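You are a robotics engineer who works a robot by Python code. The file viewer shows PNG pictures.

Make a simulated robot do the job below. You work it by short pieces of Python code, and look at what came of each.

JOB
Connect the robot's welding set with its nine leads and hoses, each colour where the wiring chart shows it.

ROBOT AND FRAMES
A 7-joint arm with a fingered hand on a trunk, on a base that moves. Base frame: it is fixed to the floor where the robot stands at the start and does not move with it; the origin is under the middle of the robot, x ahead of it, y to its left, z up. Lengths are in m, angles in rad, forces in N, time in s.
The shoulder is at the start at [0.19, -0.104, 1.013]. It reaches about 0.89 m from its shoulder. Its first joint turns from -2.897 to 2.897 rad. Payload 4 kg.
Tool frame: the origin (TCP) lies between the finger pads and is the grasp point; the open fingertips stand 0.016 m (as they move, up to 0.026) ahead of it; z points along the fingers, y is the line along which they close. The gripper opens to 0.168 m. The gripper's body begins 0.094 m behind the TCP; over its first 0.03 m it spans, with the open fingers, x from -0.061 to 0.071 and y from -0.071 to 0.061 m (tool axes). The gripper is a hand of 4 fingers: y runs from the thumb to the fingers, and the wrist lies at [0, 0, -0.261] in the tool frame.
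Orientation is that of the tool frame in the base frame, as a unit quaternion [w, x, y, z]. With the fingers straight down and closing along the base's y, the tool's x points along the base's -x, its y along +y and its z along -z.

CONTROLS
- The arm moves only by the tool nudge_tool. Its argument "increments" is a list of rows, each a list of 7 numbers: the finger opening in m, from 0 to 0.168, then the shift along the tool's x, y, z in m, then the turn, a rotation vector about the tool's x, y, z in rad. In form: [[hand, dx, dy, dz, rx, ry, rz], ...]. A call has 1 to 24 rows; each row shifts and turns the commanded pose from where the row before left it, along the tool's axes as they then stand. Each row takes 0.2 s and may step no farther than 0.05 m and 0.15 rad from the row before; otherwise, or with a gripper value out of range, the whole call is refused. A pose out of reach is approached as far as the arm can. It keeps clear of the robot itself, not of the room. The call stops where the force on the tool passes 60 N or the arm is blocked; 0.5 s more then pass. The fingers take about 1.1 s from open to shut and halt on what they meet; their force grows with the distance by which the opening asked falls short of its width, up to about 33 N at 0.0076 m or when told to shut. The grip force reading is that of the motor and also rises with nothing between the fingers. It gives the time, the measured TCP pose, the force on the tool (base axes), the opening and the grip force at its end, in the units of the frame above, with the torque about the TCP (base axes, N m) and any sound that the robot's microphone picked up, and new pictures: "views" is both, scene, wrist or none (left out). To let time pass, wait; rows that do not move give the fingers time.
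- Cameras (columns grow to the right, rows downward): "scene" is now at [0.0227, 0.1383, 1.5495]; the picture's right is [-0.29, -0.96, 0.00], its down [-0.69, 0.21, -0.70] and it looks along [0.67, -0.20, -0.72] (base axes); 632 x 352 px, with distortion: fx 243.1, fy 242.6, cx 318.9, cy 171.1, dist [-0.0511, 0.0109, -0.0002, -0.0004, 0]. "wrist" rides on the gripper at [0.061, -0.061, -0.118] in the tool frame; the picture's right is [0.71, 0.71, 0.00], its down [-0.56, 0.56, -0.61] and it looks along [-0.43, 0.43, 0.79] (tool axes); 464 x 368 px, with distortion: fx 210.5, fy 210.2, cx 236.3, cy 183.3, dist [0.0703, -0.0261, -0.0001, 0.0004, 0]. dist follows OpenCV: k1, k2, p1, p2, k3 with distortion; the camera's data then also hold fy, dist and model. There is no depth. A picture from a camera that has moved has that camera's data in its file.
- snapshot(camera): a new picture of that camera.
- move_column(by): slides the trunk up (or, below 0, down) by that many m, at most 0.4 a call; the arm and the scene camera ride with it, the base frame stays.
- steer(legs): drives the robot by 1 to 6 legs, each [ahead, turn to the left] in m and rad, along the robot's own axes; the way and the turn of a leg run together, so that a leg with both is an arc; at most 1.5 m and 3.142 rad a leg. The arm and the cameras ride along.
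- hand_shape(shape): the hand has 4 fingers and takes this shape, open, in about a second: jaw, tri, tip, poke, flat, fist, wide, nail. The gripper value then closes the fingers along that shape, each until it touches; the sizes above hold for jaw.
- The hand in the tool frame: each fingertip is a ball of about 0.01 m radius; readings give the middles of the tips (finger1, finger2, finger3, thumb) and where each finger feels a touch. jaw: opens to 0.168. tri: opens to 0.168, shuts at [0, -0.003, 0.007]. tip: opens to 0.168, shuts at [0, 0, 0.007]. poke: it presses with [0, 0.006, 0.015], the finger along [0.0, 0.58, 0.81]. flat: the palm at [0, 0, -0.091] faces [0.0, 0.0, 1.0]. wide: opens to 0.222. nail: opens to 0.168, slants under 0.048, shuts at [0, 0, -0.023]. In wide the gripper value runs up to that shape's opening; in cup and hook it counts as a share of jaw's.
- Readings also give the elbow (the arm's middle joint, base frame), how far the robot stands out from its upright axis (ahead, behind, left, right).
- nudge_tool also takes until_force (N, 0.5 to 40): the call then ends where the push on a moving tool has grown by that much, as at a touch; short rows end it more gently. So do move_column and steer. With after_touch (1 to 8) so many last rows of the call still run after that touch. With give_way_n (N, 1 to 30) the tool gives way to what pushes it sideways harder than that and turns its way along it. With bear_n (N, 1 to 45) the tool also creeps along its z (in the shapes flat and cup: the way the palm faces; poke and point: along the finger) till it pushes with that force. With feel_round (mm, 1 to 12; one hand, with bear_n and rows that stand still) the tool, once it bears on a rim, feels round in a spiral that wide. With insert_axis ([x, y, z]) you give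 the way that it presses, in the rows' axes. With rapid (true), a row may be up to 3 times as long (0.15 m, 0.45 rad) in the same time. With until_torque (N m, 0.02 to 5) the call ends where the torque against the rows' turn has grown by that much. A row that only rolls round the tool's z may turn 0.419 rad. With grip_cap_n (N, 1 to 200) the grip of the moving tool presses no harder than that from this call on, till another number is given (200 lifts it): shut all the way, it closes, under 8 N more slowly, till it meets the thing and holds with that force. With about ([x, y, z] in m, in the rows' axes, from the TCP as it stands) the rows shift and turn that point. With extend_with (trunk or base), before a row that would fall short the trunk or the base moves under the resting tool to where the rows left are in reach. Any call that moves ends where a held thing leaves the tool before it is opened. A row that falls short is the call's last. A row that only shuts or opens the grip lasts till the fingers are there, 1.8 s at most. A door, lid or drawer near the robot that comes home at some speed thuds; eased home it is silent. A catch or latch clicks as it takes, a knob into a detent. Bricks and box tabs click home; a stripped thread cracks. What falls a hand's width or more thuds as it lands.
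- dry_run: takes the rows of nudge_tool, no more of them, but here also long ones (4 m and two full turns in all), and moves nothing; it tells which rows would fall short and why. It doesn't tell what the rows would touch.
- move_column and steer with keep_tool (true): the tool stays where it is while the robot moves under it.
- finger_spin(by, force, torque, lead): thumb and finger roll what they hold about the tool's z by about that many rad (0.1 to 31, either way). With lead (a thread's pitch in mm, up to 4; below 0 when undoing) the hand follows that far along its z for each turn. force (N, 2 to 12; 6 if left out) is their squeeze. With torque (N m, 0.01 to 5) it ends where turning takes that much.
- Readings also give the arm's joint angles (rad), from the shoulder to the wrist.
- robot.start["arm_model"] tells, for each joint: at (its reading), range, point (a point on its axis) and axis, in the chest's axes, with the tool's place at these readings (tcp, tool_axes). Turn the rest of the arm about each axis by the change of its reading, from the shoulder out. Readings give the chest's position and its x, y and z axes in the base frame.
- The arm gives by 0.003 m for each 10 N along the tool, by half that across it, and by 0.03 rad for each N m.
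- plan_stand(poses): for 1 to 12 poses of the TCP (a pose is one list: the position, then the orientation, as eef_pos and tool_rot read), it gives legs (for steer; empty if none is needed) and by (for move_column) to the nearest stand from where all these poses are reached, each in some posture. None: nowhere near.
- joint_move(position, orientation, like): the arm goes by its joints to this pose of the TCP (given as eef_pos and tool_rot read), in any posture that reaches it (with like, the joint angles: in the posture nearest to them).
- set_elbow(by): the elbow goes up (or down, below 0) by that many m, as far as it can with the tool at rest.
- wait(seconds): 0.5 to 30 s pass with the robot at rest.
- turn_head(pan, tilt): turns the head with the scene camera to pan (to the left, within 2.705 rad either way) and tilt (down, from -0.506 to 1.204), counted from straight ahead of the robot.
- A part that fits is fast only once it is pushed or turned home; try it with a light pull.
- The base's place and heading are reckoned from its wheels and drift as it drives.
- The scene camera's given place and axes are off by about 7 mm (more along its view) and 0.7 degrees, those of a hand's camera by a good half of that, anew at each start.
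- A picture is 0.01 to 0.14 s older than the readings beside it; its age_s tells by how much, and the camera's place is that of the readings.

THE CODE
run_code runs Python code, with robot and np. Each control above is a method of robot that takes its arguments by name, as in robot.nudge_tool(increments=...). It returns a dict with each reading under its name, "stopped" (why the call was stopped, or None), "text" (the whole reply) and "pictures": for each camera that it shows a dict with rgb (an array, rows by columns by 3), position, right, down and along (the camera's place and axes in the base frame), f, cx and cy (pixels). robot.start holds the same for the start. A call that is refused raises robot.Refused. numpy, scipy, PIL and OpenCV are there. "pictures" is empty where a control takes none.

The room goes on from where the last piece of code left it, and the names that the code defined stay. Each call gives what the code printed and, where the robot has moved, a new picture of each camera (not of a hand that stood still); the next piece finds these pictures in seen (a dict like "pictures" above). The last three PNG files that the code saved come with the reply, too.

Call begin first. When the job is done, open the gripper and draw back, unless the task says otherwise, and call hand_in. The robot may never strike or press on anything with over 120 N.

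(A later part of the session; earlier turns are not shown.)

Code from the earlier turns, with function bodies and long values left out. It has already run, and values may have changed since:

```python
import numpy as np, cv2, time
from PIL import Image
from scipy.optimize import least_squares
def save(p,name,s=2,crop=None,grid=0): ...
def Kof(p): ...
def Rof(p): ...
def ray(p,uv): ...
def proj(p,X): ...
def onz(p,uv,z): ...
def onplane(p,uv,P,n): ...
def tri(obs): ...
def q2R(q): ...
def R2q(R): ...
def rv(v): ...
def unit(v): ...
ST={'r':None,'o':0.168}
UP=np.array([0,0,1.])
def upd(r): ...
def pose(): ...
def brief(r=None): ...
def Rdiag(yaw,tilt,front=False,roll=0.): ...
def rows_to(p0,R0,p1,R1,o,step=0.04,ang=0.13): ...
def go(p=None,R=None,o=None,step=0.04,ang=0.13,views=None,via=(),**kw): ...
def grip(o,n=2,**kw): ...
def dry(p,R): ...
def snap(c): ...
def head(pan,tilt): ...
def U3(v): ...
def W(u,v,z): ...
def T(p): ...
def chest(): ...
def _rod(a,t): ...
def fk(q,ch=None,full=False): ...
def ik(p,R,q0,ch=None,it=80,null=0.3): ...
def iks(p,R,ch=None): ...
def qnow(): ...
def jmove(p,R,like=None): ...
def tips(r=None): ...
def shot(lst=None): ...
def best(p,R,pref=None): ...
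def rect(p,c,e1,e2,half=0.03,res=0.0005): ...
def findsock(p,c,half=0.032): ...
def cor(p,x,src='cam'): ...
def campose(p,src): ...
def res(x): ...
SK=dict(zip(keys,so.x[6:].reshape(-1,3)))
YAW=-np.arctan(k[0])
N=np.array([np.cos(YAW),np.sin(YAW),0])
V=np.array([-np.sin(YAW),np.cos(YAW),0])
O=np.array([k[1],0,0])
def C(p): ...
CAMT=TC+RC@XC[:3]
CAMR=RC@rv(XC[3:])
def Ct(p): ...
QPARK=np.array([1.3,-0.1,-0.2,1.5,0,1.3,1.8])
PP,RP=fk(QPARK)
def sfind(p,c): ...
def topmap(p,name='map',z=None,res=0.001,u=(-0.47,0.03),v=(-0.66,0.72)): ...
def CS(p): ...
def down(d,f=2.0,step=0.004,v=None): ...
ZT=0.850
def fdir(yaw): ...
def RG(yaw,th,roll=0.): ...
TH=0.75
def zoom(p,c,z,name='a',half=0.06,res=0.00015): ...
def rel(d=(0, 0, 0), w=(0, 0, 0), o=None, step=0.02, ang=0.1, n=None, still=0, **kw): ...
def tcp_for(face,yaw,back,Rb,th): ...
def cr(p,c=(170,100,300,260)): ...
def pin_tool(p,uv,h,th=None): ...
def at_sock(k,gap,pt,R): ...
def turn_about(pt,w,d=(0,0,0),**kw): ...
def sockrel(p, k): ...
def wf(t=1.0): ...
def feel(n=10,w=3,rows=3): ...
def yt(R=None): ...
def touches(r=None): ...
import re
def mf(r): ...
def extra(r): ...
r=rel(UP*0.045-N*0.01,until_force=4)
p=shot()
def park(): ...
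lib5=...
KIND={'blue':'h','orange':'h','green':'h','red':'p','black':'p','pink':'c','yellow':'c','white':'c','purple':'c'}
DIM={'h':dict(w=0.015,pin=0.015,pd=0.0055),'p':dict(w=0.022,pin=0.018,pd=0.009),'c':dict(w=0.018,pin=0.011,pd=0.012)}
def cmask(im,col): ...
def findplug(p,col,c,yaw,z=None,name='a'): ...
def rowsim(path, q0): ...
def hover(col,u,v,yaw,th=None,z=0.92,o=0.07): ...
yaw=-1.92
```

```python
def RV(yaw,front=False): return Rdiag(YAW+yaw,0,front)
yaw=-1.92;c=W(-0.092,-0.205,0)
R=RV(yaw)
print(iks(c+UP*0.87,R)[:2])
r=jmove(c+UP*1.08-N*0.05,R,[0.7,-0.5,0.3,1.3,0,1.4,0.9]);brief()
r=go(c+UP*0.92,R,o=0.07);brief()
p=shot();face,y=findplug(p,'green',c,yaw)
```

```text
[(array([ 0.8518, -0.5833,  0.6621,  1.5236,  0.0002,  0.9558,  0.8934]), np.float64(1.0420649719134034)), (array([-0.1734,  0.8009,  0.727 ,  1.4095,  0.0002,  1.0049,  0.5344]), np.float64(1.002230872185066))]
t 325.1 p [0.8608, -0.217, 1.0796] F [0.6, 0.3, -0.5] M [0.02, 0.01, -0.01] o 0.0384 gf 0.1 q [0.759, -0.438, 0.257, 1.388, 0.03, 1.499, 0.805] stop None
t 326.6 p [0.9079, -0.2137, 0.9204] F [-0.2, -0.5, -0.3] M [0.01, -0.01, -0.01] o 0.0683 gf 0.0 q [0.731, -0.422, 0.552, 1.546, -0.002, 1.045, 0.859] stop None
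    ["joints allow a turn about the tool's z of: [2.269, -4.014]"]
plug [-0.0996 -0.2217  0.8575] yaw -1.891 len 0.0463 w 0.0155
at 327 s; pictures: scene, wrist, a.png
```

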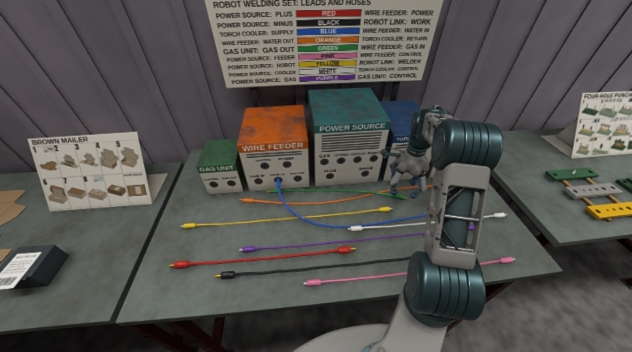

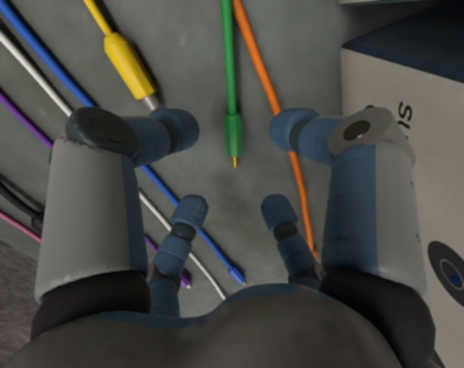

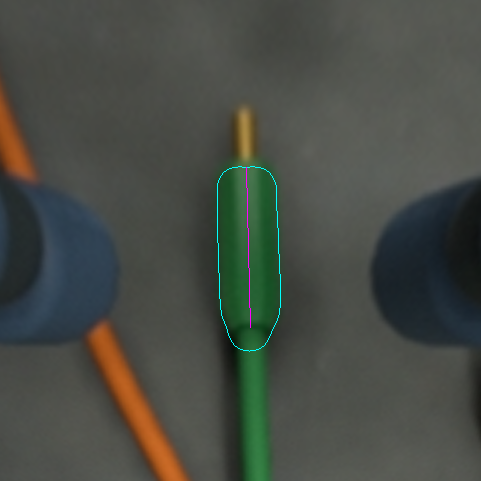

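```python
def tb(r=None):
    r=r or ST['r'];print('  T',T(r['eef_pos']),'F',mf(r),'o',r['opening'],'gf',r['gripper_force'],'r',[round(float(np.hypot(*x[:2])),4) for x in r['fingertips']],'touch',touches(r),extra(r),(r['stopped'] or '')[:60])
def vpick(face,y,w,cap=12,back=0.021,front=False):
    g=face-fdir(y)*back;g[2]=0;o=(w+0.024)/2*2**.5*2-0.0187
    r=go(g+UP*0.90,RV(y,front),o=o)
    r=go(g+UP*0.878,step=0.008,until_force=4)
    r=down(0.016,3,0.002);tb()
    r=grip(0.0,2,grip_cap_n=cap);tb()
    r=rel(UP*0.03,step=0.008);tb()
vpick(face,y,0.015)
p=shot();save(cr(p),'a',4)
```

```text
T [-0.0928 -0.1999  0.8684] F [0.1723 0.7876 0.3   ] o 0.0369 gf 0.1 r [0.0274, 0.028, 0.0275, 0.0288] touch [None, None, None, [0.0008, -0.0292, 0.0179]] [] stopped in row 8: the force on the tool changed by as much a
  T [-0.092  -0.2003  0.8677] F [ 0.2363 -0.0517  1.09  ] o 0.0241 gf 12.1 r [0.023, 0.0233, 0.0211, 0.0209] touch [[0.0167, -0.0041, 0.0061], [-0.0046, 0.0186, 0.0113], [-0.0152, 0.0058, 0.0071], [0.0071, -0.0151, 0.0072]] [] 
  T [-0.0926 -0.1988  0.8971] F [-0.3983  0.0364 -0.5   ] o 0.0255 gf 12.1 r [0.0205, 0.0209, 0.019, 0.0193] touch [[0.0155, -0.0044, 0.0046], [-0.0052, 0.0156, 0.0058], [-0.0146, 0.0053, 0.0061], [0.0053, -0.0139, 0.0067]] []
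at 334 s; pictures: scene, wrist, a.png
```

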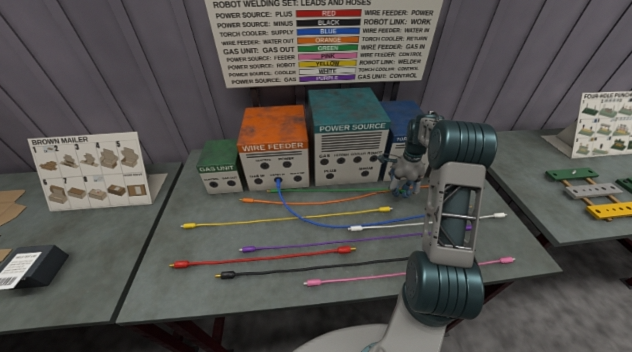

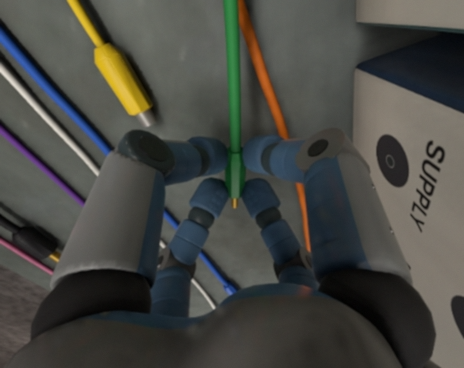

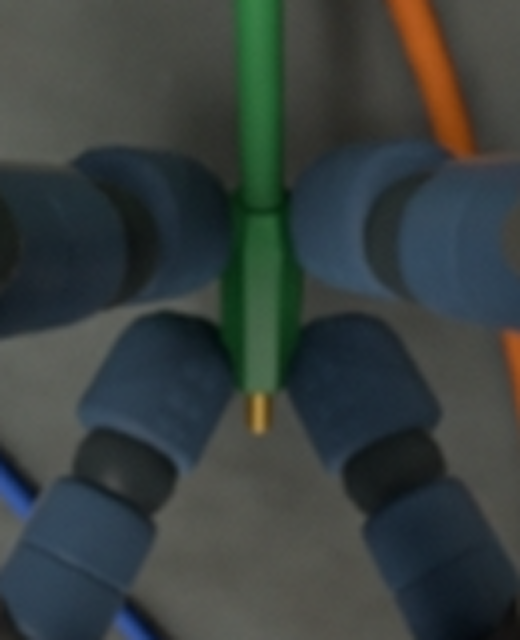

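```python
r=go(W(-0.15,-0.33,1.05),RV(-1.9),step=0.02);tb()
r=go(W(-0.24,-0.2,1.26),RV(-1.0),step=0.02,ang=0.08);tb();brief()
s=head(-0.05,0.7);save(s,'a',3,crop=(130,40,560,330))
```

```text
T [-0.1503 -0.3334  1.0495] F [ 0.7244  0.2351 -1.    ] o 0.0256 gf 11.9 r [0.0213, 0.0199, 0.019, 0.0193] touch [[0.0161, -0.0052, 0.0052], [-0.0048, 0.0149, 0.0059], [-0.0156, 0.0052, 0.0056], [0.0051, -0.0135, 0.0053]] [] 
  off by [ 0.0063 -0.005  -0.0167] 0.061
  T [-0.2341 -0.2056  1.2433] F [ 0.9595 -0.4893 -0.3   ] o 0.0244 gf 12.2 r [0.0197, 0.0199, 0.019, 0.0185] touch [[0.0164, -0.0051, 0.0064], [-0.0051, 0.0148, 0.0049], [-0.0151, 0.005, 0.005], [0.0052, -0.0158, 0.0057]] [] 
t 339.9 p [0.7679, -0.226, 1.2433] F [1.0, -0.4, -0.3] M [-0.01, -0.03, 0.02] o 0.0244 gf 12.2 q [0.55, -0.009, 0.063, 1.061, -0.003, 2.011, -0.237] stop None
    ['touch: [[0.0164, -0.0051, 0.0064], [-0.0051, 0.0148, 0.0049], [-0.0151, 0.005, 0.005], [0.0052, -0.0158, 0.0057]]', 'out of reach, approached as far as the arm can: row 14 (row 14: joint 6 at its end (1 is at the shoulder); short by 0.018 m and 0.052 rad)', "joints allow a turn about the tool's z of: [3.316, -2.793]"]
at 341 s; pictures: scene, wrist, a.png
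```

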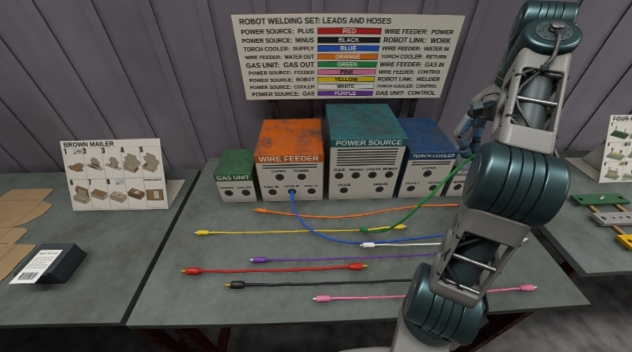

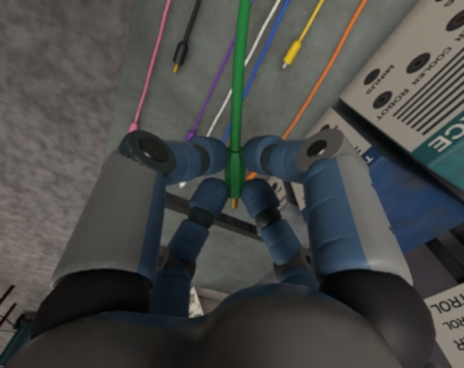

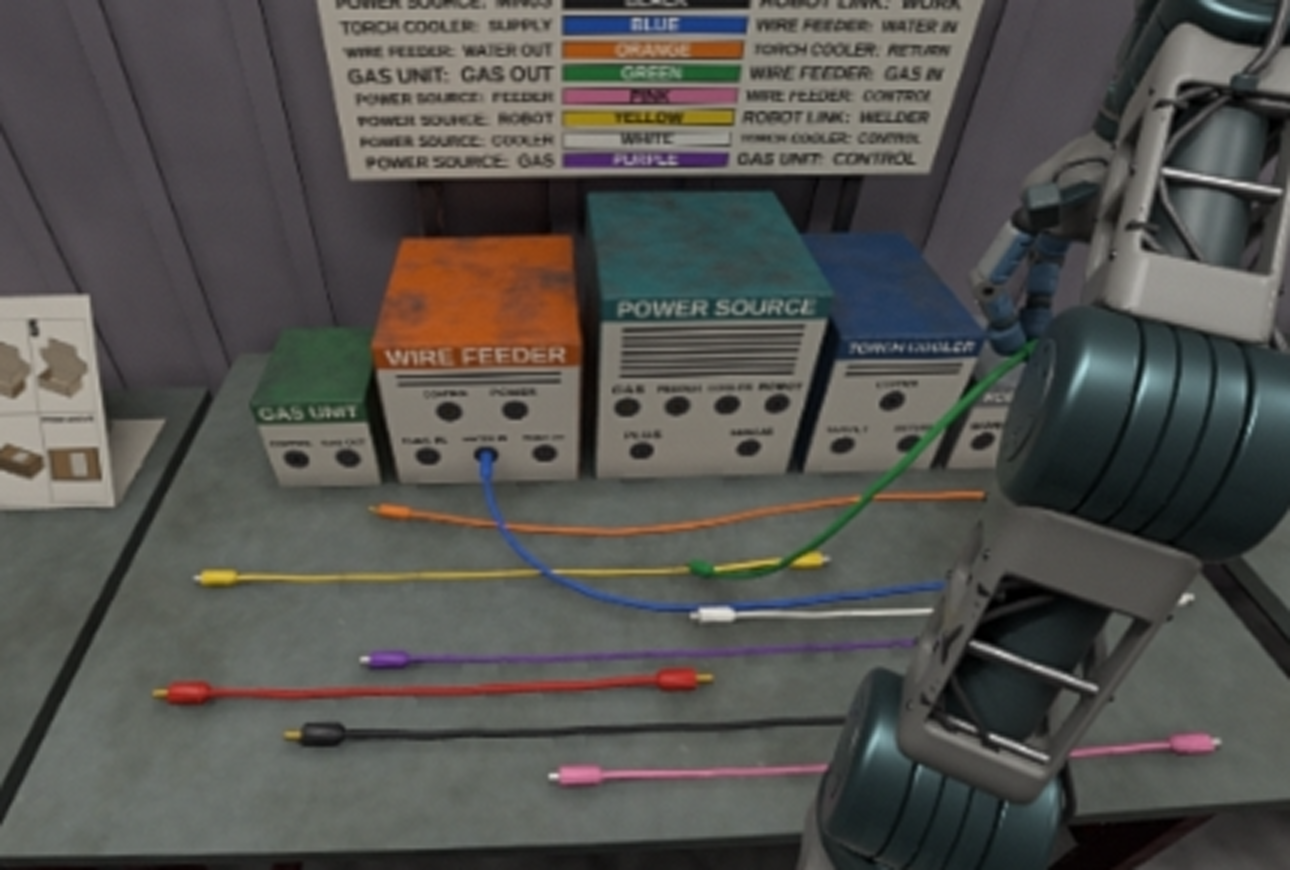

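```python
def RB(yaw,th): return Rdiag(YAW+yaw,th,False)
print(dry(W(-0.2,-0.18,1.36),RB(-1.0,0.6)))
for v in (-0.15,0.05,0.25): print(v,iks(W(-0.17,v,1.36),RB(-1.2,0.5))[:2])
```

```text
every row is in reach
fingertips at the last pose, as now bent (base frame): [[0.805, -0.183, 1.349], [0.819, -0.202, 1.365], [0.797, -0.218, 1.364], [0.784, -0.201, 1.349]]
-0.15 []
0.05 []
0.25 []
at 341 s; pictures: scene, wrist
```

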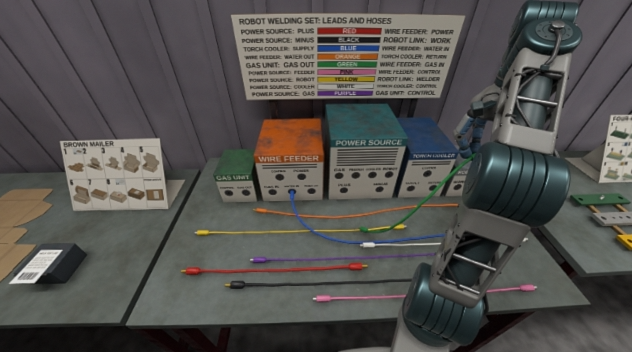

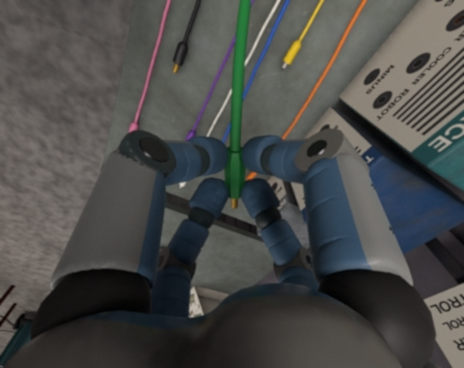

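```python
r=go(W(-0.18,-0.17,1.37),RB(-0.7,0.7),step=0.02,ang=0.06);tb()
r=go(W(-0.13,0.05,1.39),RB(0.4,0.8),step=0.02,ang=0.06);tb();print(qnow())
r=go(W(-0.16,0.2,1.35),RB(1.3,0.6),step=0.02,ang=0.06);tb();print(qnow())
r=robot.wait(seconds=1.5)
s=head(0.1,0.65);save(s,'a',2.5,crop=(130,20,560,330))
```

```text
T [-0.1817 -0.1704  1.3722] F [-0.0723  0.3079  0.    ] o 0.0244 gf 11.7 r [0.0197, 0.0199, 0.019, 0.0185] touch [[0.0154, -0.005, 0.0055], [-0.0055, 0.0148, 0.0065], [-0.0153, 0.005, 0.0061], [0.0051, -0.0158, 0.0063]] [] 
  T [-0.127   0.0511  1.3885] F [-0.181   0.2174 -0.3   ] o 0.0244 gf 12.5 r [0.0197, 0.0199, 0.019, 0.0185] touch [[0.0158, -0.005, 0.0056], [-0.0048, 0.0147, 0.0068], [-0.0146, 0.0052, 0.0058], [0.005, -0.0148, 0.0062]] [] 
[ 0.909 -1.281  0.119  0.677  0.152  1.546 -0.937]
  off by [ 0.0136 -0.0541  0.0137] 0.347
  T [-0.1514  0.1449  1.3637] F [-0.7153 -0.1355 -0.5   ] o 0.0242 gf 12.0 r [0.0197, 0.0199, 0.019, 0.0185] touch [[0.0158, -0.0052, 0.0053], [-0.0052, 0.015, 0.0059], [-0.0149, 0.004, 0.0062], [0.0051, -0.0144, 0.0056]] [] 
[ 0.339 -0.733  0.225  0.438  0.834  1.995 -2.023]
at 355 s; pictures: scene, wrist, a.png
```

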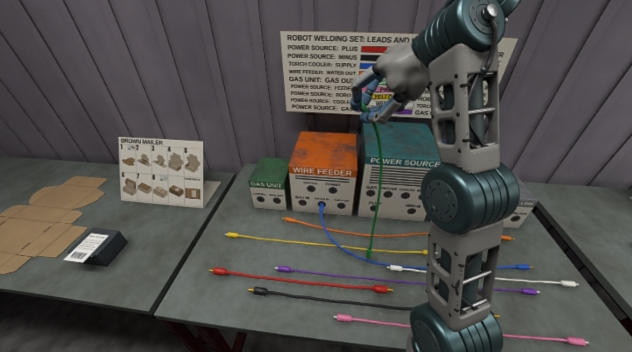

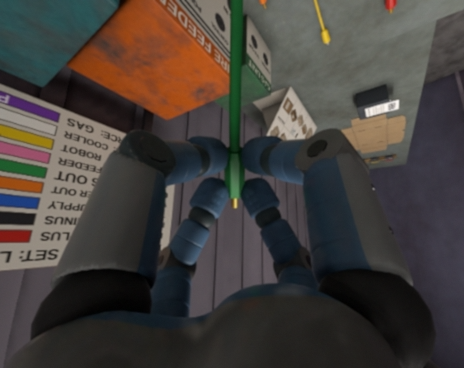

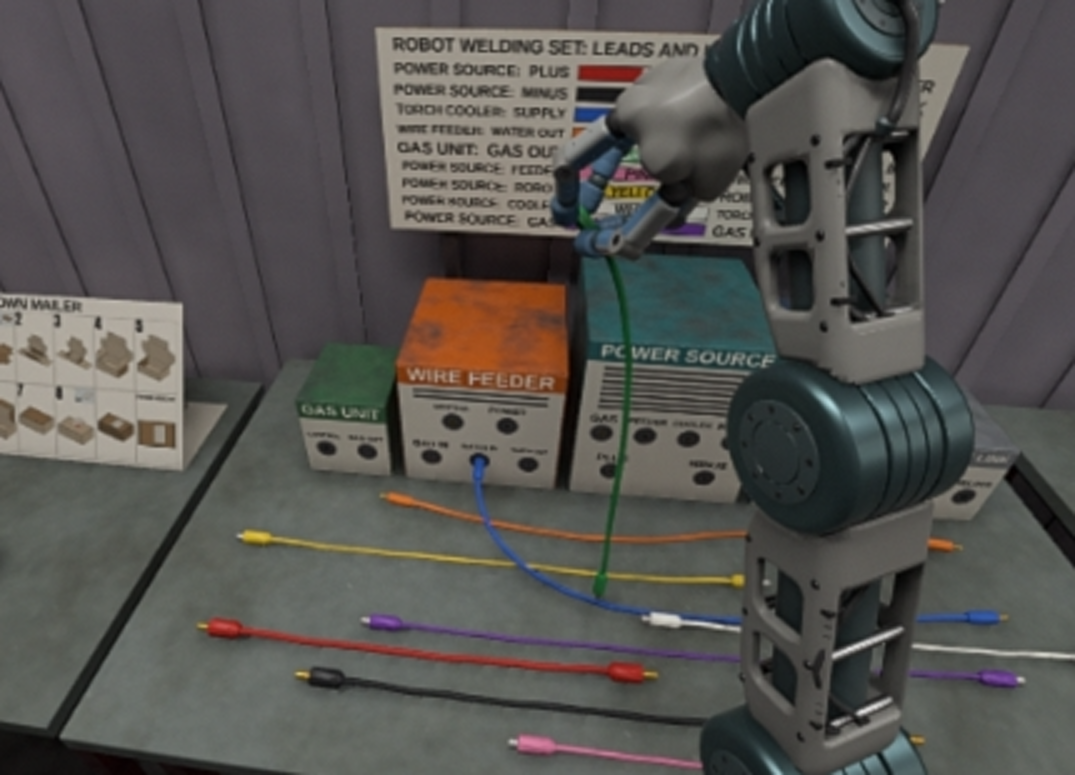

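```python
r=go(W(-0.19,0.30,1.24),RB(1.3,0.4),step=0.02,ang=0.06);tb();print(qnow())
r=go(W(-0.21,0.44,1.07),RB(1.4,0.15),step=0.02,ang=0.06);tb();print(qnow())
r=go(W(-0.21,0.50,0.93),RB(1.4,0.0),step=0.02,ang=0.06);tb();print(qnow())
r=go(W(-0.21,0.50,0.885),step=0.01);r=down(0.024,2.5,0.002);tb()
r=grip(0.045,2,grip_cap_n=200);r=rel(UP*0.06)
s=park()
```

```text
T [-0.1901  0.2997  1.2383] F [-0.0364 -0.3983  0.3   ] o 0.0244 gf 11.8 r [0.0197, 0.0199, 0.019, 0.0185] touch [[0.0149, -0.0046, 0.0058], [-0.0048, 0.0148, 0.0068], [-0.0156, 0.0037, 0.0067], [0.004, -0.0155, 0.0057]] [] 
[ 0.187 -1.026  0.311  0.775  0.934  1.777 -2.107]
  T [-0.2095  0.4413  1.0705] F [ 0.1178  0.1901 -0.1   ] o 0.0246 gf 12.2 r [0.0197, 0.0199, 0.019, 0.0185] touch [[0.0148, -0.0046, 0.0046], [-0.0047, 0.0146, 0.0064], [-0.0148, 0.0042, 0.0056], [0.0037, -0.0151, 0.006]] [] 
[-0.019 -1.073  0.777  0.625  1.098  1.618 -2.164]
  T [-0.2112  0.5007  0.9312] F [ 0.0727  0.7967 -0.5   ] o 0.0244 gf 12.1 r [0.0197, 0.0199, 0.019, 0.0185] touch [[0.0145, -0.005, 0.0045], [-0.0052, 0.0153, 0.0055], [-0.0151, 0.0045, 0.006], [0.0041, -0.0152, 0.0057]] [] 
[-0.222 -0.906  1.22   0.351  1.065  1.569 -2.093]
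  T [-0.2091  0.5003  0.8675] F [ 0.5975 -0.0546  0.7   ] o 0.0247 gf 12.0 r [0.0197, 0.0199, 0.019, 0.0185] touch [[0.0151, -0.0049, 0.0051], [-0.005, 0.015, 0.0052], [-0.015, 0.0034, 0.0061], [0.0041, -0.0154, 0.0064]] [] stopped in row 11: the force on the tool changed by as much 
  off by [ 0.0011  0.0014 -0.0095] 0.002
at 377 s; pictures: scene, wrist, map.png
```

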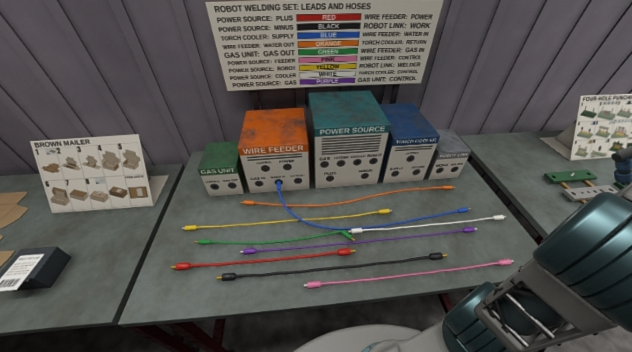

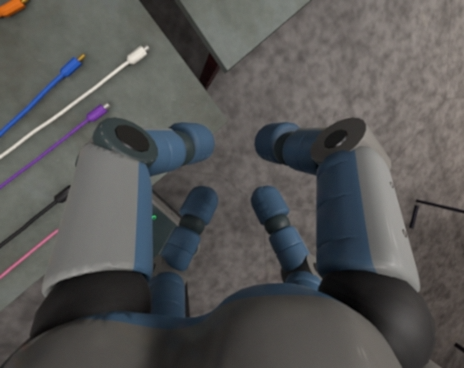

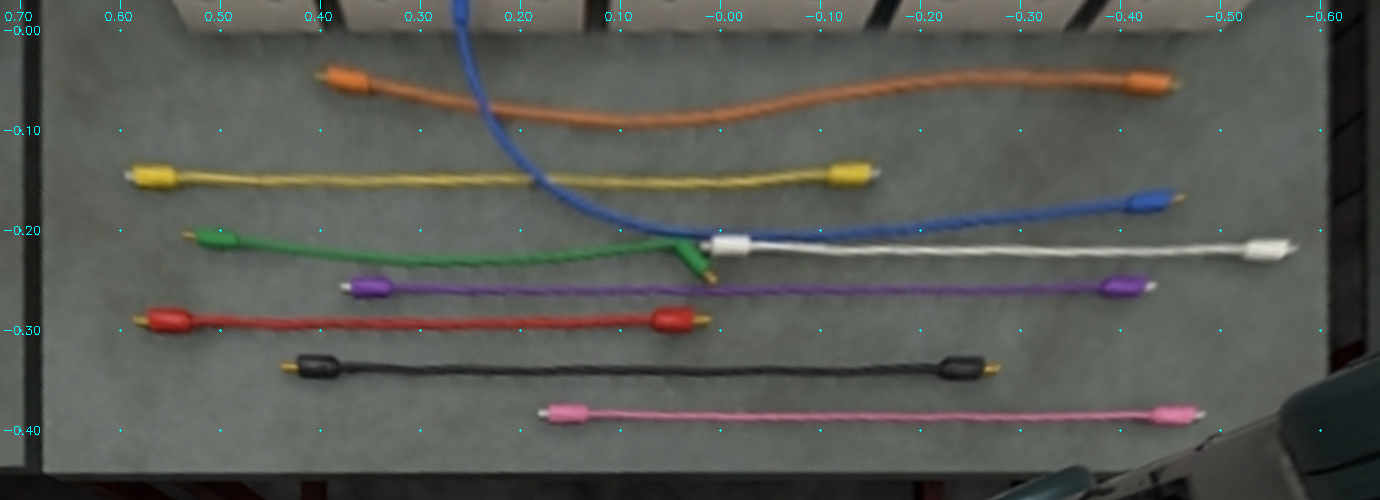

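```python
def oof(r): return 2*r-0.0187
def tpick(col,face,y,th=None,back=0.029,cap=12,lift=0.035):
    th=th or TH;w=DIM[KIND[col]]['w'];rc=(w/2+0.0077)*2**.5
    f=fdir(y);g=face-f*back-f*(-(w/2+0.007)*np.cos(th)+0.006*np.sin(th));g[2]=0
    r0=rc+0.009
    z0=ZT+0.011+r0*.707*np.sin(th)+0.006*np.cos(th)
    go(g+UP*(z0+0.025),RG(y,th),o=oof(r0))
    p=shot();fy=findplug(p,col,face-f*0.02,y,name=None)
    if fy and np.linalg.norm((fy[0]-face)[:2])<0.005:
        d=fy[0]-f*back-f*(-(w/2+0.007)*np.cos(th)+0.006*np.sin(th))-(C(p)['position']-Rof(C(p))@CAMR.T@CAMT);d[2]=0
    else: d=np.zeros(3)
    rel(d-UP*0.016,step=0.008,until_force=4)
    down(0.018,3,0.002);tb()
    grip(oof(rc+0.0025));down(0.008,4,0.001);tb()
    grip(0.0,2,grip_cap_n=cap);tb()
    ST['h']=ZT+w/2-pose()[0][2];ST['th']=th
    pa=shot()
    rel(UP*lift,step=0.008);tb()
    pb=shot();print('h',ST['h'])
    return pa,pb
def approach(p,R,side=None):
    s=iks(p,R)
    if side: s=[x for x in s if x[0][0]*side>0] or s
    print('post',np.round(s[0][0],2),round(s[0][1],2))
    return jmove(p,R,s[0][0])
yaw=1.45
r=jmove(W(-0.25,0.1,1.15),RG(1.2,TH),[0.6,-1.0,0,1.8,-0.4,0.8,1.8]);
r=go(W(-0.21,0.45,1.0),RG(yaw,TH));print(qnow())
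face,y=hover('green',-0.207,0.503,yaw)
pa,pb=tpick('green',face,y)
save(np.hstack([cr(pa),cr(pb)]),'b',5)
```

```text
[ 0.407 -1.196  0.443  1.695 -0.447  0.328  2.023]
plug [-0.2068  0.5221  0.8575] yaw 1.463 len 0.0433 w 0.0159
plug [-0.2069  0.5206  0.8575] yaw 1.446 len 0.0433 w 0.0159
  T [-0.2093  0.4976  0.8809] F [-0.552   0.5525  1.6   ] o 0.0418 gf 0.1 r [0.0308, 0.0296, 0.0299, 0.0297] touch [None, [-0.0055, 0.0316, 0.0177], [-0.0305, 0.0054, 0.0174], None] [] stopped in row 8: the force on the tool changed by as much a
  T [-0.2104  0.4987  0.877 ] F [-0.1719  0.3169  2.4   ] o 0.0293 gf 0.1 r [0.0246, 0.0232, 0.0235, 0.024] touch [None, [-0.0055, 0.0232, 0.0164], [-0.0231, 0.0053, 0.0162], None] [] stopped in row 6: the force on the tool changed by as much a
  T [-0.209   0.4996  0.8768] F [-0.0606  0.2164  1.1   ] o 0.0075 gf 12.3 r [0.0108, 0.0197, 0.0208, 0.0073] touch [None, [-0.0053, 0.0162, 0.0059], [-0.016, 0.0045, 0.0053], None] [] 
  T [-0.2094  0.4987  0.9117] F [ 0.0814 -0.2083  0.    ] o 0.0075 gf 12.0 r [0.0108, 0.0197, 0.0208, 0.0073] touch [None, [-0.0046, 0.0163, 0.0066], [-0.0165, 0.0054, 0.0058], None] [] 
h -0.019300000000000095
at 396 s; pictures: scene, wrist, a.png, b.png
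```

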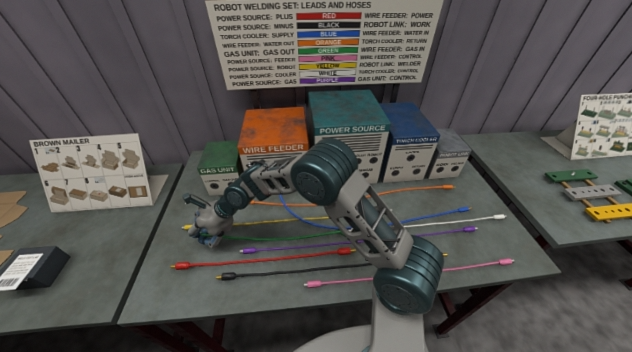

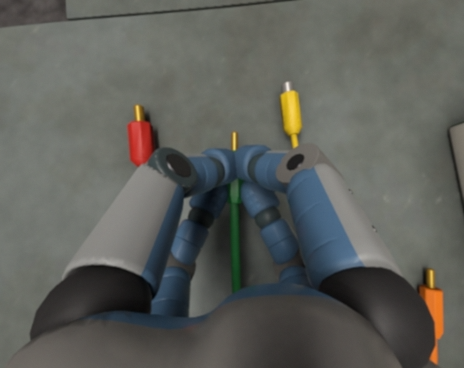

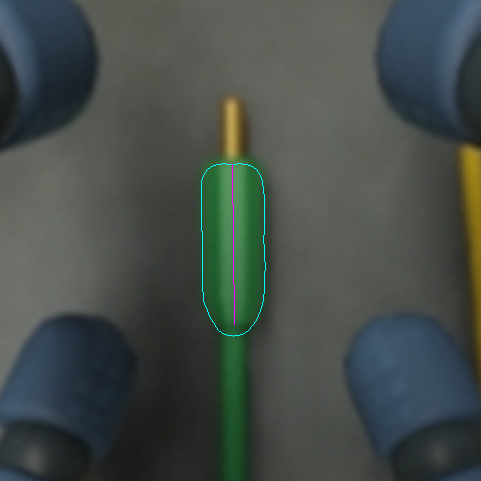

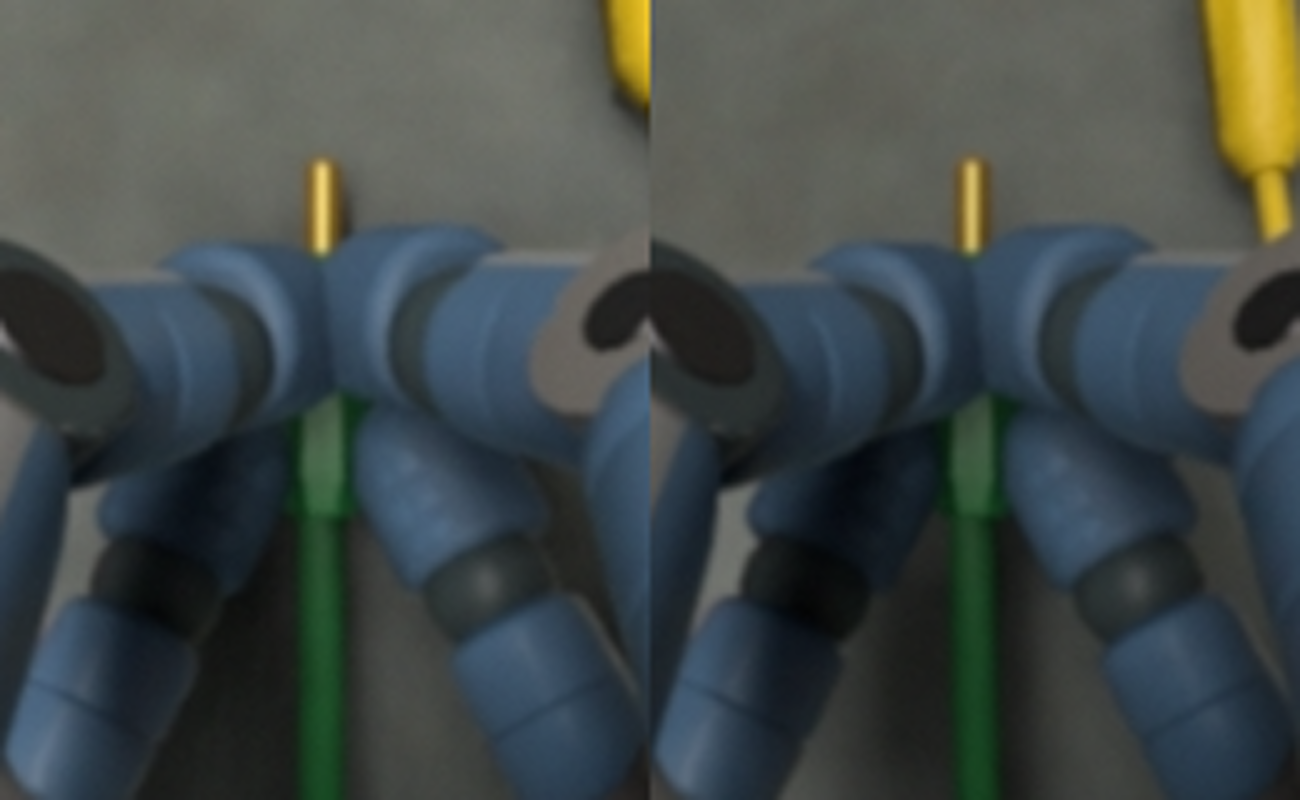

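```python
def pinfind(p,kind='h',rows=(105,150),cols=(205,265)):
    im=p['rgb'][rows[0]:rows[1]+12,cols[0]:cols[1]].astype(float)
    im=cv2.resize(im,None,fx=4,fy=4,interpolation=cv2.INTER_CUBIC)
    Rr,G,Bb=im[...,0],im[...,1],im[...,2]
    m=((Rr-Bb>45)&(G-Bb>25)&(Rr>G)&(G>0.55*Rr)).astype(np.uint8)
    n,lab,st,ce=cv2.connectedComponentsWithStats(m)
    if n<2: return None
    j=1+np.argmin(np.linalg.norm(ce[1:]-[(235-cols[0])*4,(142-rows[0])*4],axis=1)-0.02*np.minimum(st[1:,4],1500))
    Y,X=np.nonzero(lab==j);ys=np.arange(Y.min()+6,Y.max()-8)
    xs=[X[Y==y].mean() for y in ys];k=np.polyfit(ys,xs,1)
    y0=Y.min()
    return np.array([(np.polyval(k,y0)+.5)/4-.5+cols[0],(y0)/4-.5+rows[0]]),-k[0]
print(pinfind(pb))
k='GU_GASOUT';R=RG(0.05,TH)
pt=pin_tool(pb,pinfind(pb)[0],ST['h']);print(T(O+RG(0,TH)@pt))
r=rel(UP*0.04)
tgt=at_sock(k,0.06,pt,R)
print(dry(tgt+UP*0.02,R))
r=go(tgt+UP*0.02,R,step=0.02,ang=0.08);tb();print(qnow())
r=go(at_sock(k,0.02,pt,R),R,step=0.01);tb();print(qnow())
p=shot();save(p,'a',5,crop=(160,70,310,240),grid=10);print(pinfind(p))
```

```text
(array([234.0253, 130.75  ]), np.float64(0.006451612903225784))
[ 0.0414 -0.0001 -0.0193]
every row is in reach
fingertips at the last pose, as now bent (base frame): [[0.854, 0.413, 0.943], [0.839, 0.404, 0.929], [0.835, 0.432, 0.929], [0.85, 0.425, 0.942]]
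  T [-0.103   0.4298  0.942 ] F [ 0.5793 -0.2537 -0.1   ] o 0.0075 gf 12.5 r [0.0108, 0.0181, 0.0208, 0.0073] touch [None, [-0.005, 0.0162, 0.0068], [-0.016, 0.0052, 0.0065], None] [] 
[ 0.065 -1.285  0.768  1.426  0.787  0.464  3.014]
  off by [ 0.0034  0.0022 -0.0006] 0.002
  T [-0.0569  0.4315  0.9235] F [-0.8781  0.281  -0.8   ] o 0.0075 gf 11.7 r [0.0108, 0.0181, 0.0208, 0.0073] touch [None, [-0.0053, 0.0157, 0.007], [-0.0166, 0.0049, 0.0068], None] [] 
[ 0.037 -1.155  0.862  1.325  0.728  0.429  2.958]
(array([232.8804, 130.5   ]), np.float64(-0.01306187202538322))
at 403 s; pictures: scene, wrist, a.png
```

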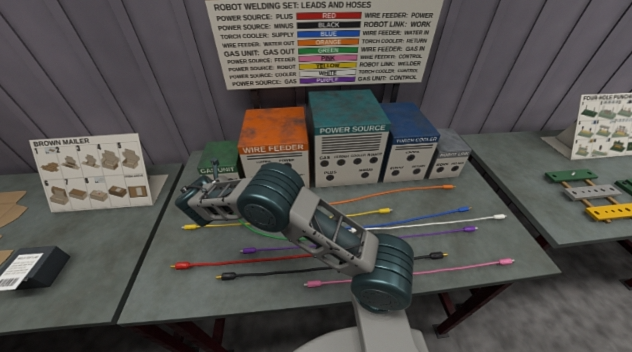

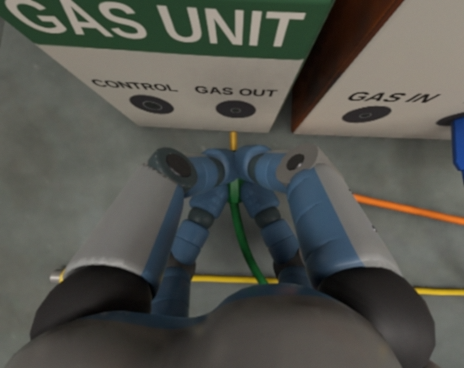

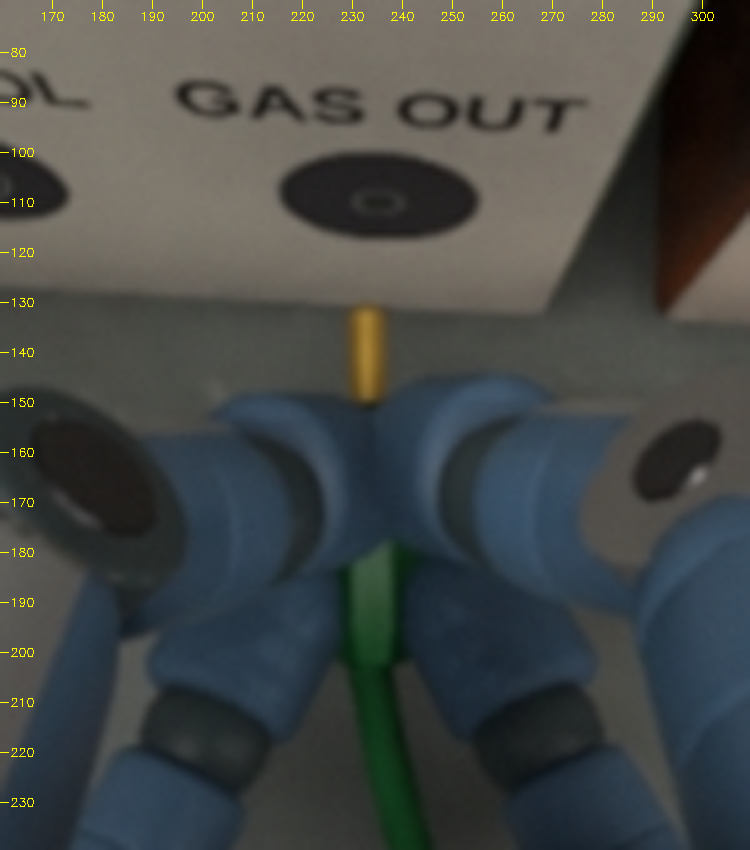

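```python
lib6=r'''
from scipy.ndimage import map_coordinates
def discfit(p,k):
    # centre of the socket's dark disc on the panel plane (robust to the plug covering a part)
    pc=C(p);c=SK[k].copy();gr=p['rgb'].astype(float).mean(2)
    f=findsock(pc,c,0.026)
    if f: c=onplane(pc,f[0],SK[k],N)
    R0=0.0152
    for it,span in enumerate((0.009,0.006,0.005)):
        pts=[];wts=[]
        for a in np.arange(0,2*np.pi,np.pi/36):
            e=V*np.cos(a)+UP*np.sin(a);rr=R0+np.linspace(-span,span,61)
            uv=proj(pc,c+rr[:,None]*e);g=map_coordinates(gr,uv.T[::-1],order=1,mode='nearest')
            col=np.array([map_coordinates(p['rgb'][...,i].astype(float),uv.T[::-1],order=1,mode='nearest') for i in range(3)])
            j=np.argmax(g[8:]-g[:-8])+4
            lo=g[:j].min();hi=g[j:].max();o=col[:,j+np.argmax(g[j:])]
            if hi-lo<22 or lo>0.62*hi or not(0<o[0]-o[2]<0.3*hi) : continue
            m=(lo+hi)/2;cs=np.nonzero((g[:-1]<m)&(g[1:]>=m))[0]
            if not len(cs):continue
            i=cs[np.argmin(abs(cs-j))];t=(m-g[i])/(g[i+1]-g[i])
            pts.append((rr[i]+t*(rr[1]-rr[0]))*np.array([np.cos(a),np.sin(a)]));wts.append(np.linalg.norm(uv[-1]-uv[0])/(2*span))
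        if len(pts)<12: return None
        pts=np.array(pts);wts=np.array(wts)
        so=least_squares(lambda x:(np.linalg.norm(pts-x[:2],axis=1)-R0)*wts,[0,0],loss='cauchy',f_scale=0.25,x_scale=0.001)
        c=c+V*so.x[0]+UP*so.x[1]
    return c,int((abs(so.fun)<0.4).sum())
def sockt(p,k):
    # socket centre in the tool frame: on its ray, at the known height
    pc=C(p);d=discfit(p,k)
    if d is None or d[1]<14: X=SK[k];uv=proj(pc,X);n=0
    else:
        uv=proj(pc,d[0]);n=d[1];X=onz(pc,uv,SK[k][2])
    return CAMT+CAMR@Rof(pc).T@(X-pc['position']),uv,n
def nvz(d): return np.array([d@N,d@V,d[2]])
def pin_centre(p,uv,kind):
    e=pin_tool(p,uv,ST['h']+DIM[kind]['pd']/2*0.8,ST['th']);return e-(RG(0,ST['th']).T@UP)*DIM[kind]['pd']/2*0.8
def offs(p,k,pt):
    s,uv,n=sockt(p,k);d=p['Rt']@(s-pt);return d,uv,n
def push(total,step=0.001,fmax=6,comply=0.0):
    for i in range(int(round(total/step))):
        F=mf(ST['r'])-ST.get('F0',0)
        d=N*step+comply*(np.clip(F[1]*0.00015,-.0005,.0005)*V+np.clip(F[2]*0.00015,-.0005,.0005)*UP)
        r=rel(d,n=1,still=3);F=mf(r)-ST.get('F0',0)
        print('   ',T(r['eef_pos']),np.round(F,1),'o',r['opening'],r['gripper_force'],extra(r),(r['stopped'] or '')[:50])
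        if F[0]<-fmax or r['stopped'] or extra(r): break
    return r
'''
open('lib6.py','w').write(lib6);exec(lib6)
pt=pin_centre(p,pinfind(p)[0],'h')
r=turn_about(pt,UP*(-yt()[0]-0.01),ang=0.04)
p=shot();pt=pin_centre(p,pinfind(p)[0],'h');d,uv,n=offs(p,k,pt);print(nvz(d),uv,n,yt())
r=rel(d-N*0.004,step=0.005,still=3);ST['F0']=mf(r);print(ST['F0'])
p=shot();pt=pin_centre(p,pinfind(p)[0],'h');d,uv,n=offs(p,k,pt);print(nvz(d),uv,n,pinfind(p))
r=rel(V*(d@V)+UP*d[2]*0.5+N*(d@N-0.002),still=3)
r=push(0.008,fmax=3.5)
p=shot();print(nvz(offs(p,k,pt)[0]),offs(p,k,pt)[1:],pinfind(p));save(p,'a',7,crop=(180,100,290,210),grid=10)
```

```text
[ 0.0184 -0.0019  0.0001] [234.6883 108.8858] 24 (np.float64(-0.014953387608208512), np.float64(0.7511099288713489), np.float64(0.005012958605406755))
[ 0.1666  0.0651 -0.39  ]
[ 0.0042  0.0001 -0.0014] [232.6205 126.6921] 38 (array([232.7927, 130.25  ]), np.float64(-0.014256912442396427))
    [-0.0407  0.4307  0.9247] [-0.  -0.2  0.2] o 0.0075 11.6 [] 
    [-0.0383  0.4307  0.9248] [-0.5 -0.1 -0. ] o 0.0075 11.4 [] 
    [-0.0378  0.431   0.9251] [-2.  -0.7 -0.1] o 0.0075 12.3 [] 
    [-0.0384  0.4326  0.9239] [-4.3 -0.2  0. ] o 0.0075 11.7 [] 
[-0.0011 -0.     -0.0001] (array([232.8594, 132.4883]), 34) (array([232.7094, 131.    ]), np.float64(-0.018402961396086378))
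at 412 s; pictures: scene, wrist, a.png
```

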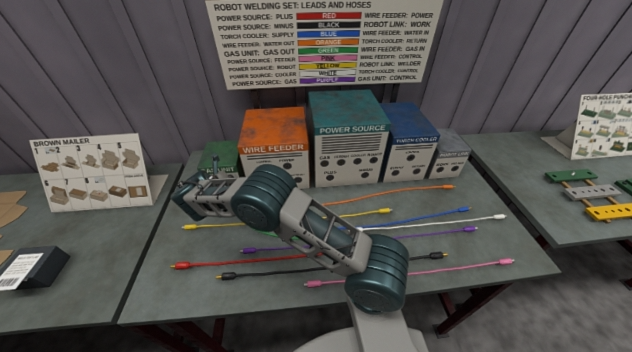

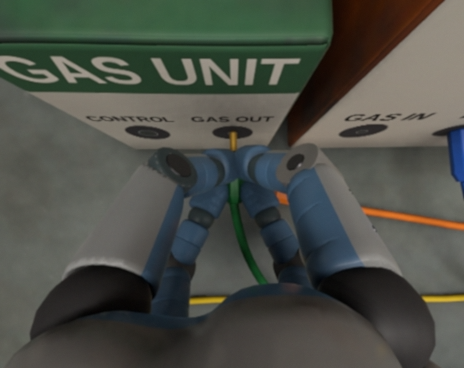

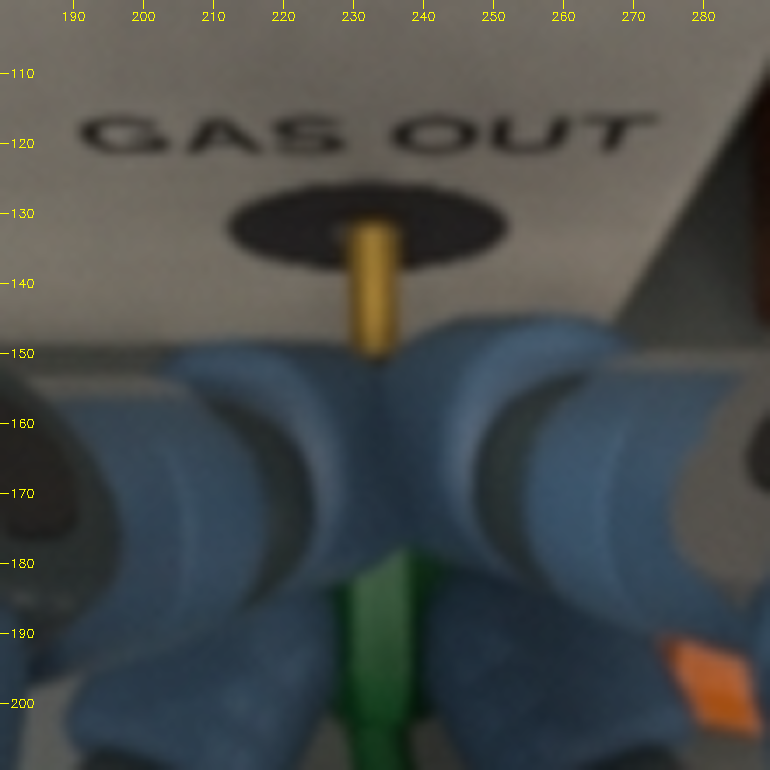

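```python
r=push(0.005,fmax=8)
p=shot();print(nvz(offs(p,k,pt)[0]),offs(p,k,pt)[1:],pinfind(p));tb();save(p,'a',7,crop=(180,100,290,210),grid=10)
```

```text
[-0.0382  0.4329  0.9239] [-5.4 -0.3  0.3] o 0.0075 12.2 [] 
    [-0.0382  0.4329  0.9239] [-6. -0.  0.] o 0.0075 12.4 [] 
    [-0.0384  0.431   0.9234] [-8.2 -0.8  0.1] o 0.0075 12.0 [] 
[-0.0015 -0.0008 -0.0001] (array([233.8279, 132.9942]), 35) (array([233.7456, 131.25  ]), np.float64(-0.0005001389274795851))
  T [-0.0384  0.431   0.9234] F [-7.7528 -0.6678 -0.37  ] o 0.0075 gf 11.9 r [0.0108, 0.0181, 0.0205, 0.0073] touch [None, [-0.0049, 0.016, 0.0077], [-0.016, 0.0052, 0.0066], None] []
at 415 s; pictures: scene, wrist, a.png
```

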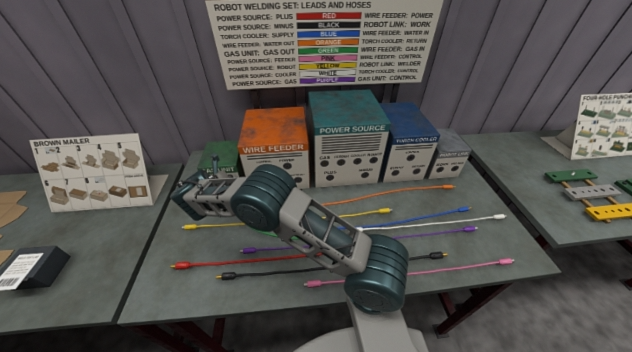

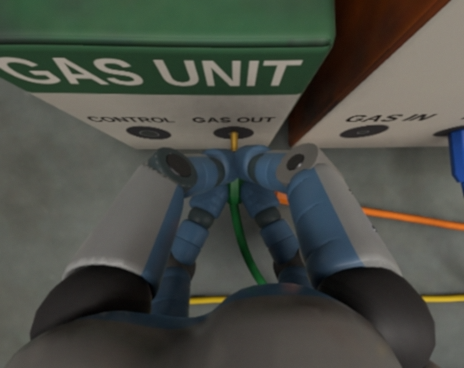

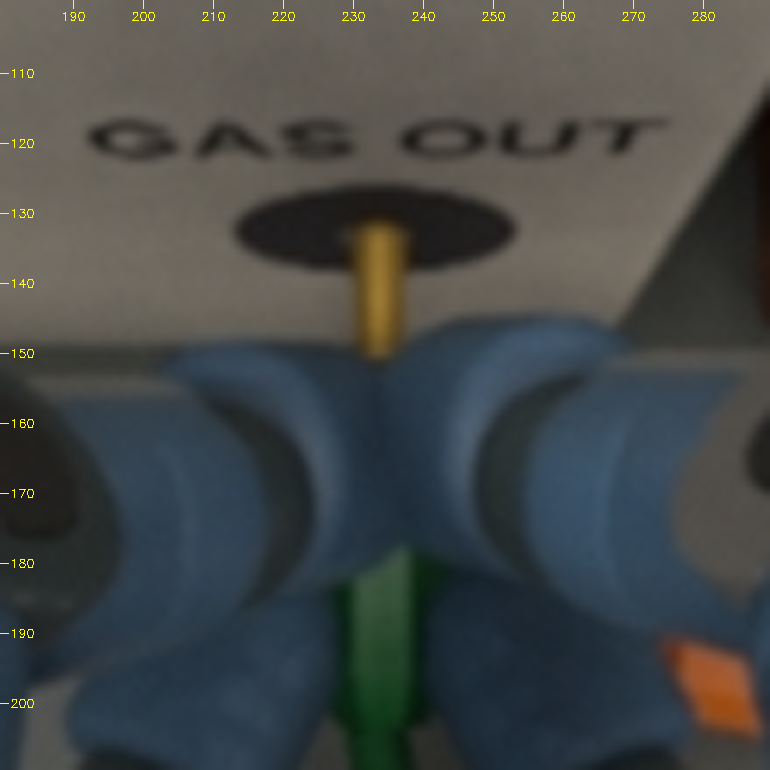

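```python
def step(d,pic=True):
    r=rel(d,n=1,still=3);F=mf(r)-ST['F0']
    if pic:
        p=shot();s,uv,n=sockt(p,k);pf=pinfind(p)
        print('   ',np.round(nvz(np.array(d))*1000,1),np.round(F,1),'hole',np.round(uv,2),'pin-hole',np.round(pf[0]-uv,2),extra(r))
    return F
F=step(-N*0.002)
for i in range(6):
    F=step(-UP*0.0005)
    if F[0]>-1.2:break
```

```text
[-2.  0. -0.] [-5.8 -0.3 -0. ] hole [231.6  132.67] pin-hole [ 1.65 -1.42] []
    [ 0.   0.  -0.5] [-5.5 -0.1  0. ] hole [231.58 132.67] pin-hole [ 1.63 -1.42] []
    [ 0.   0.  -0.5] [-5.1 -0.7  0.2] hole [233.94 132.39] pin-hole [-0.19 -1.64] []
    [ 0.   0.  -0.5] [-5.3 -0.6  0. ] hole [233.93 132.39] pin-hole [-0.16 -1.64] []
    [ 0.   0.  -0.5] [-6.1 -0.6  0.2] hole [232.17 132.13] pin-hole [ 1.5  -1.38] []
    [ 0.   0.  -0.5] [-6.5 -0.5  0.5] hole [233.03 131.61] pin-hole [ 0.58 -1.11] []
    [ 0.   0.  -0.5] [-6.4 -0.5  0.5] hole [233.05 131.43] pin-hole [ 0.34 -1.18] []
at 425 s; pictures: scene, wrist
```

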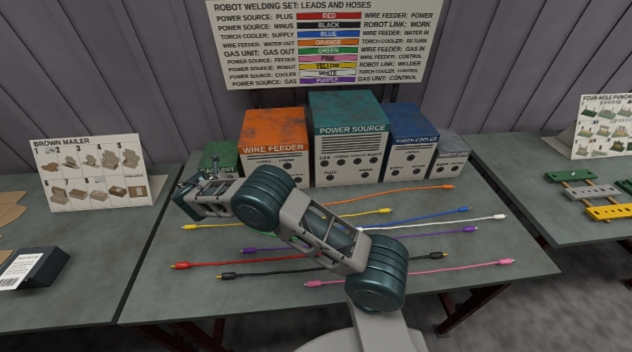

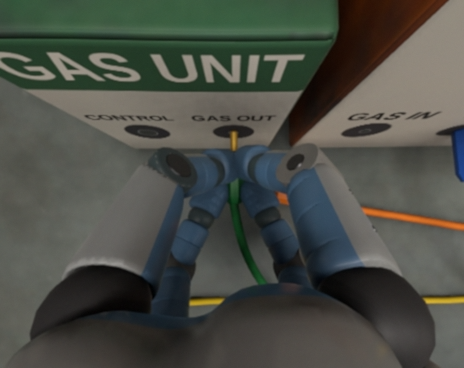

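```python
F=step(-N*0.001)
for i in range(7):
    F=step(-UP*0.0005)
    if F[0]>-1.5:break
p=shot();save(p,'a',7,crop=(180,100,290,210),grid=10);tb();print(yt())
```

```text
[-1.  0. -0.] [-5.1 -0.4  0.2] hole [232.81 131.47] pin-hole [ 0.39 -1.22] []
    [ 0.   0.  -0.5] [-3.2 -0.3  0.3] hole [233.1  131.55] pin-hole [-0.42 -1.3 ] []
    [ 0.   0.  -0.5] [-4.7  0.3  0.5] hole [232.98 131.42] pin-hole [-0.42 -1.42] []
    [ 0.   0.  -0.5] [-4.6 -0.3  0.7] hole [232.3  131.36] pin-hole [ 1.03 -1.36] []
    [ 0.   0.  -0.5] [-4.5 -0.3  0.9] hole [232.04 131.26] pin-hole [ 1.1  -1.51] []
    [ 0.   0.  -0.5] [-0.6  0.5  0.7] hole [230.65 132.27] pin-hole [ 1.11 -1.02] []
  T [-0.0373  0.4311  0.9186] F [0.3696 0.639  0.04  ] o 0.0075 gf 11.9 r [0.0108, 0.0181, 0.0195, 0.0073] touch [None, [-0.0047, 0.0161, 0.007], [-0.0168, 0.0058, 0.0076], None] [] 
(np.float64(-0.011339429308965256), np.float64(0.7501918461193533), np.float64(0.002544126829557203))
at 433 s; pictures: scene, wrist, a.png
```

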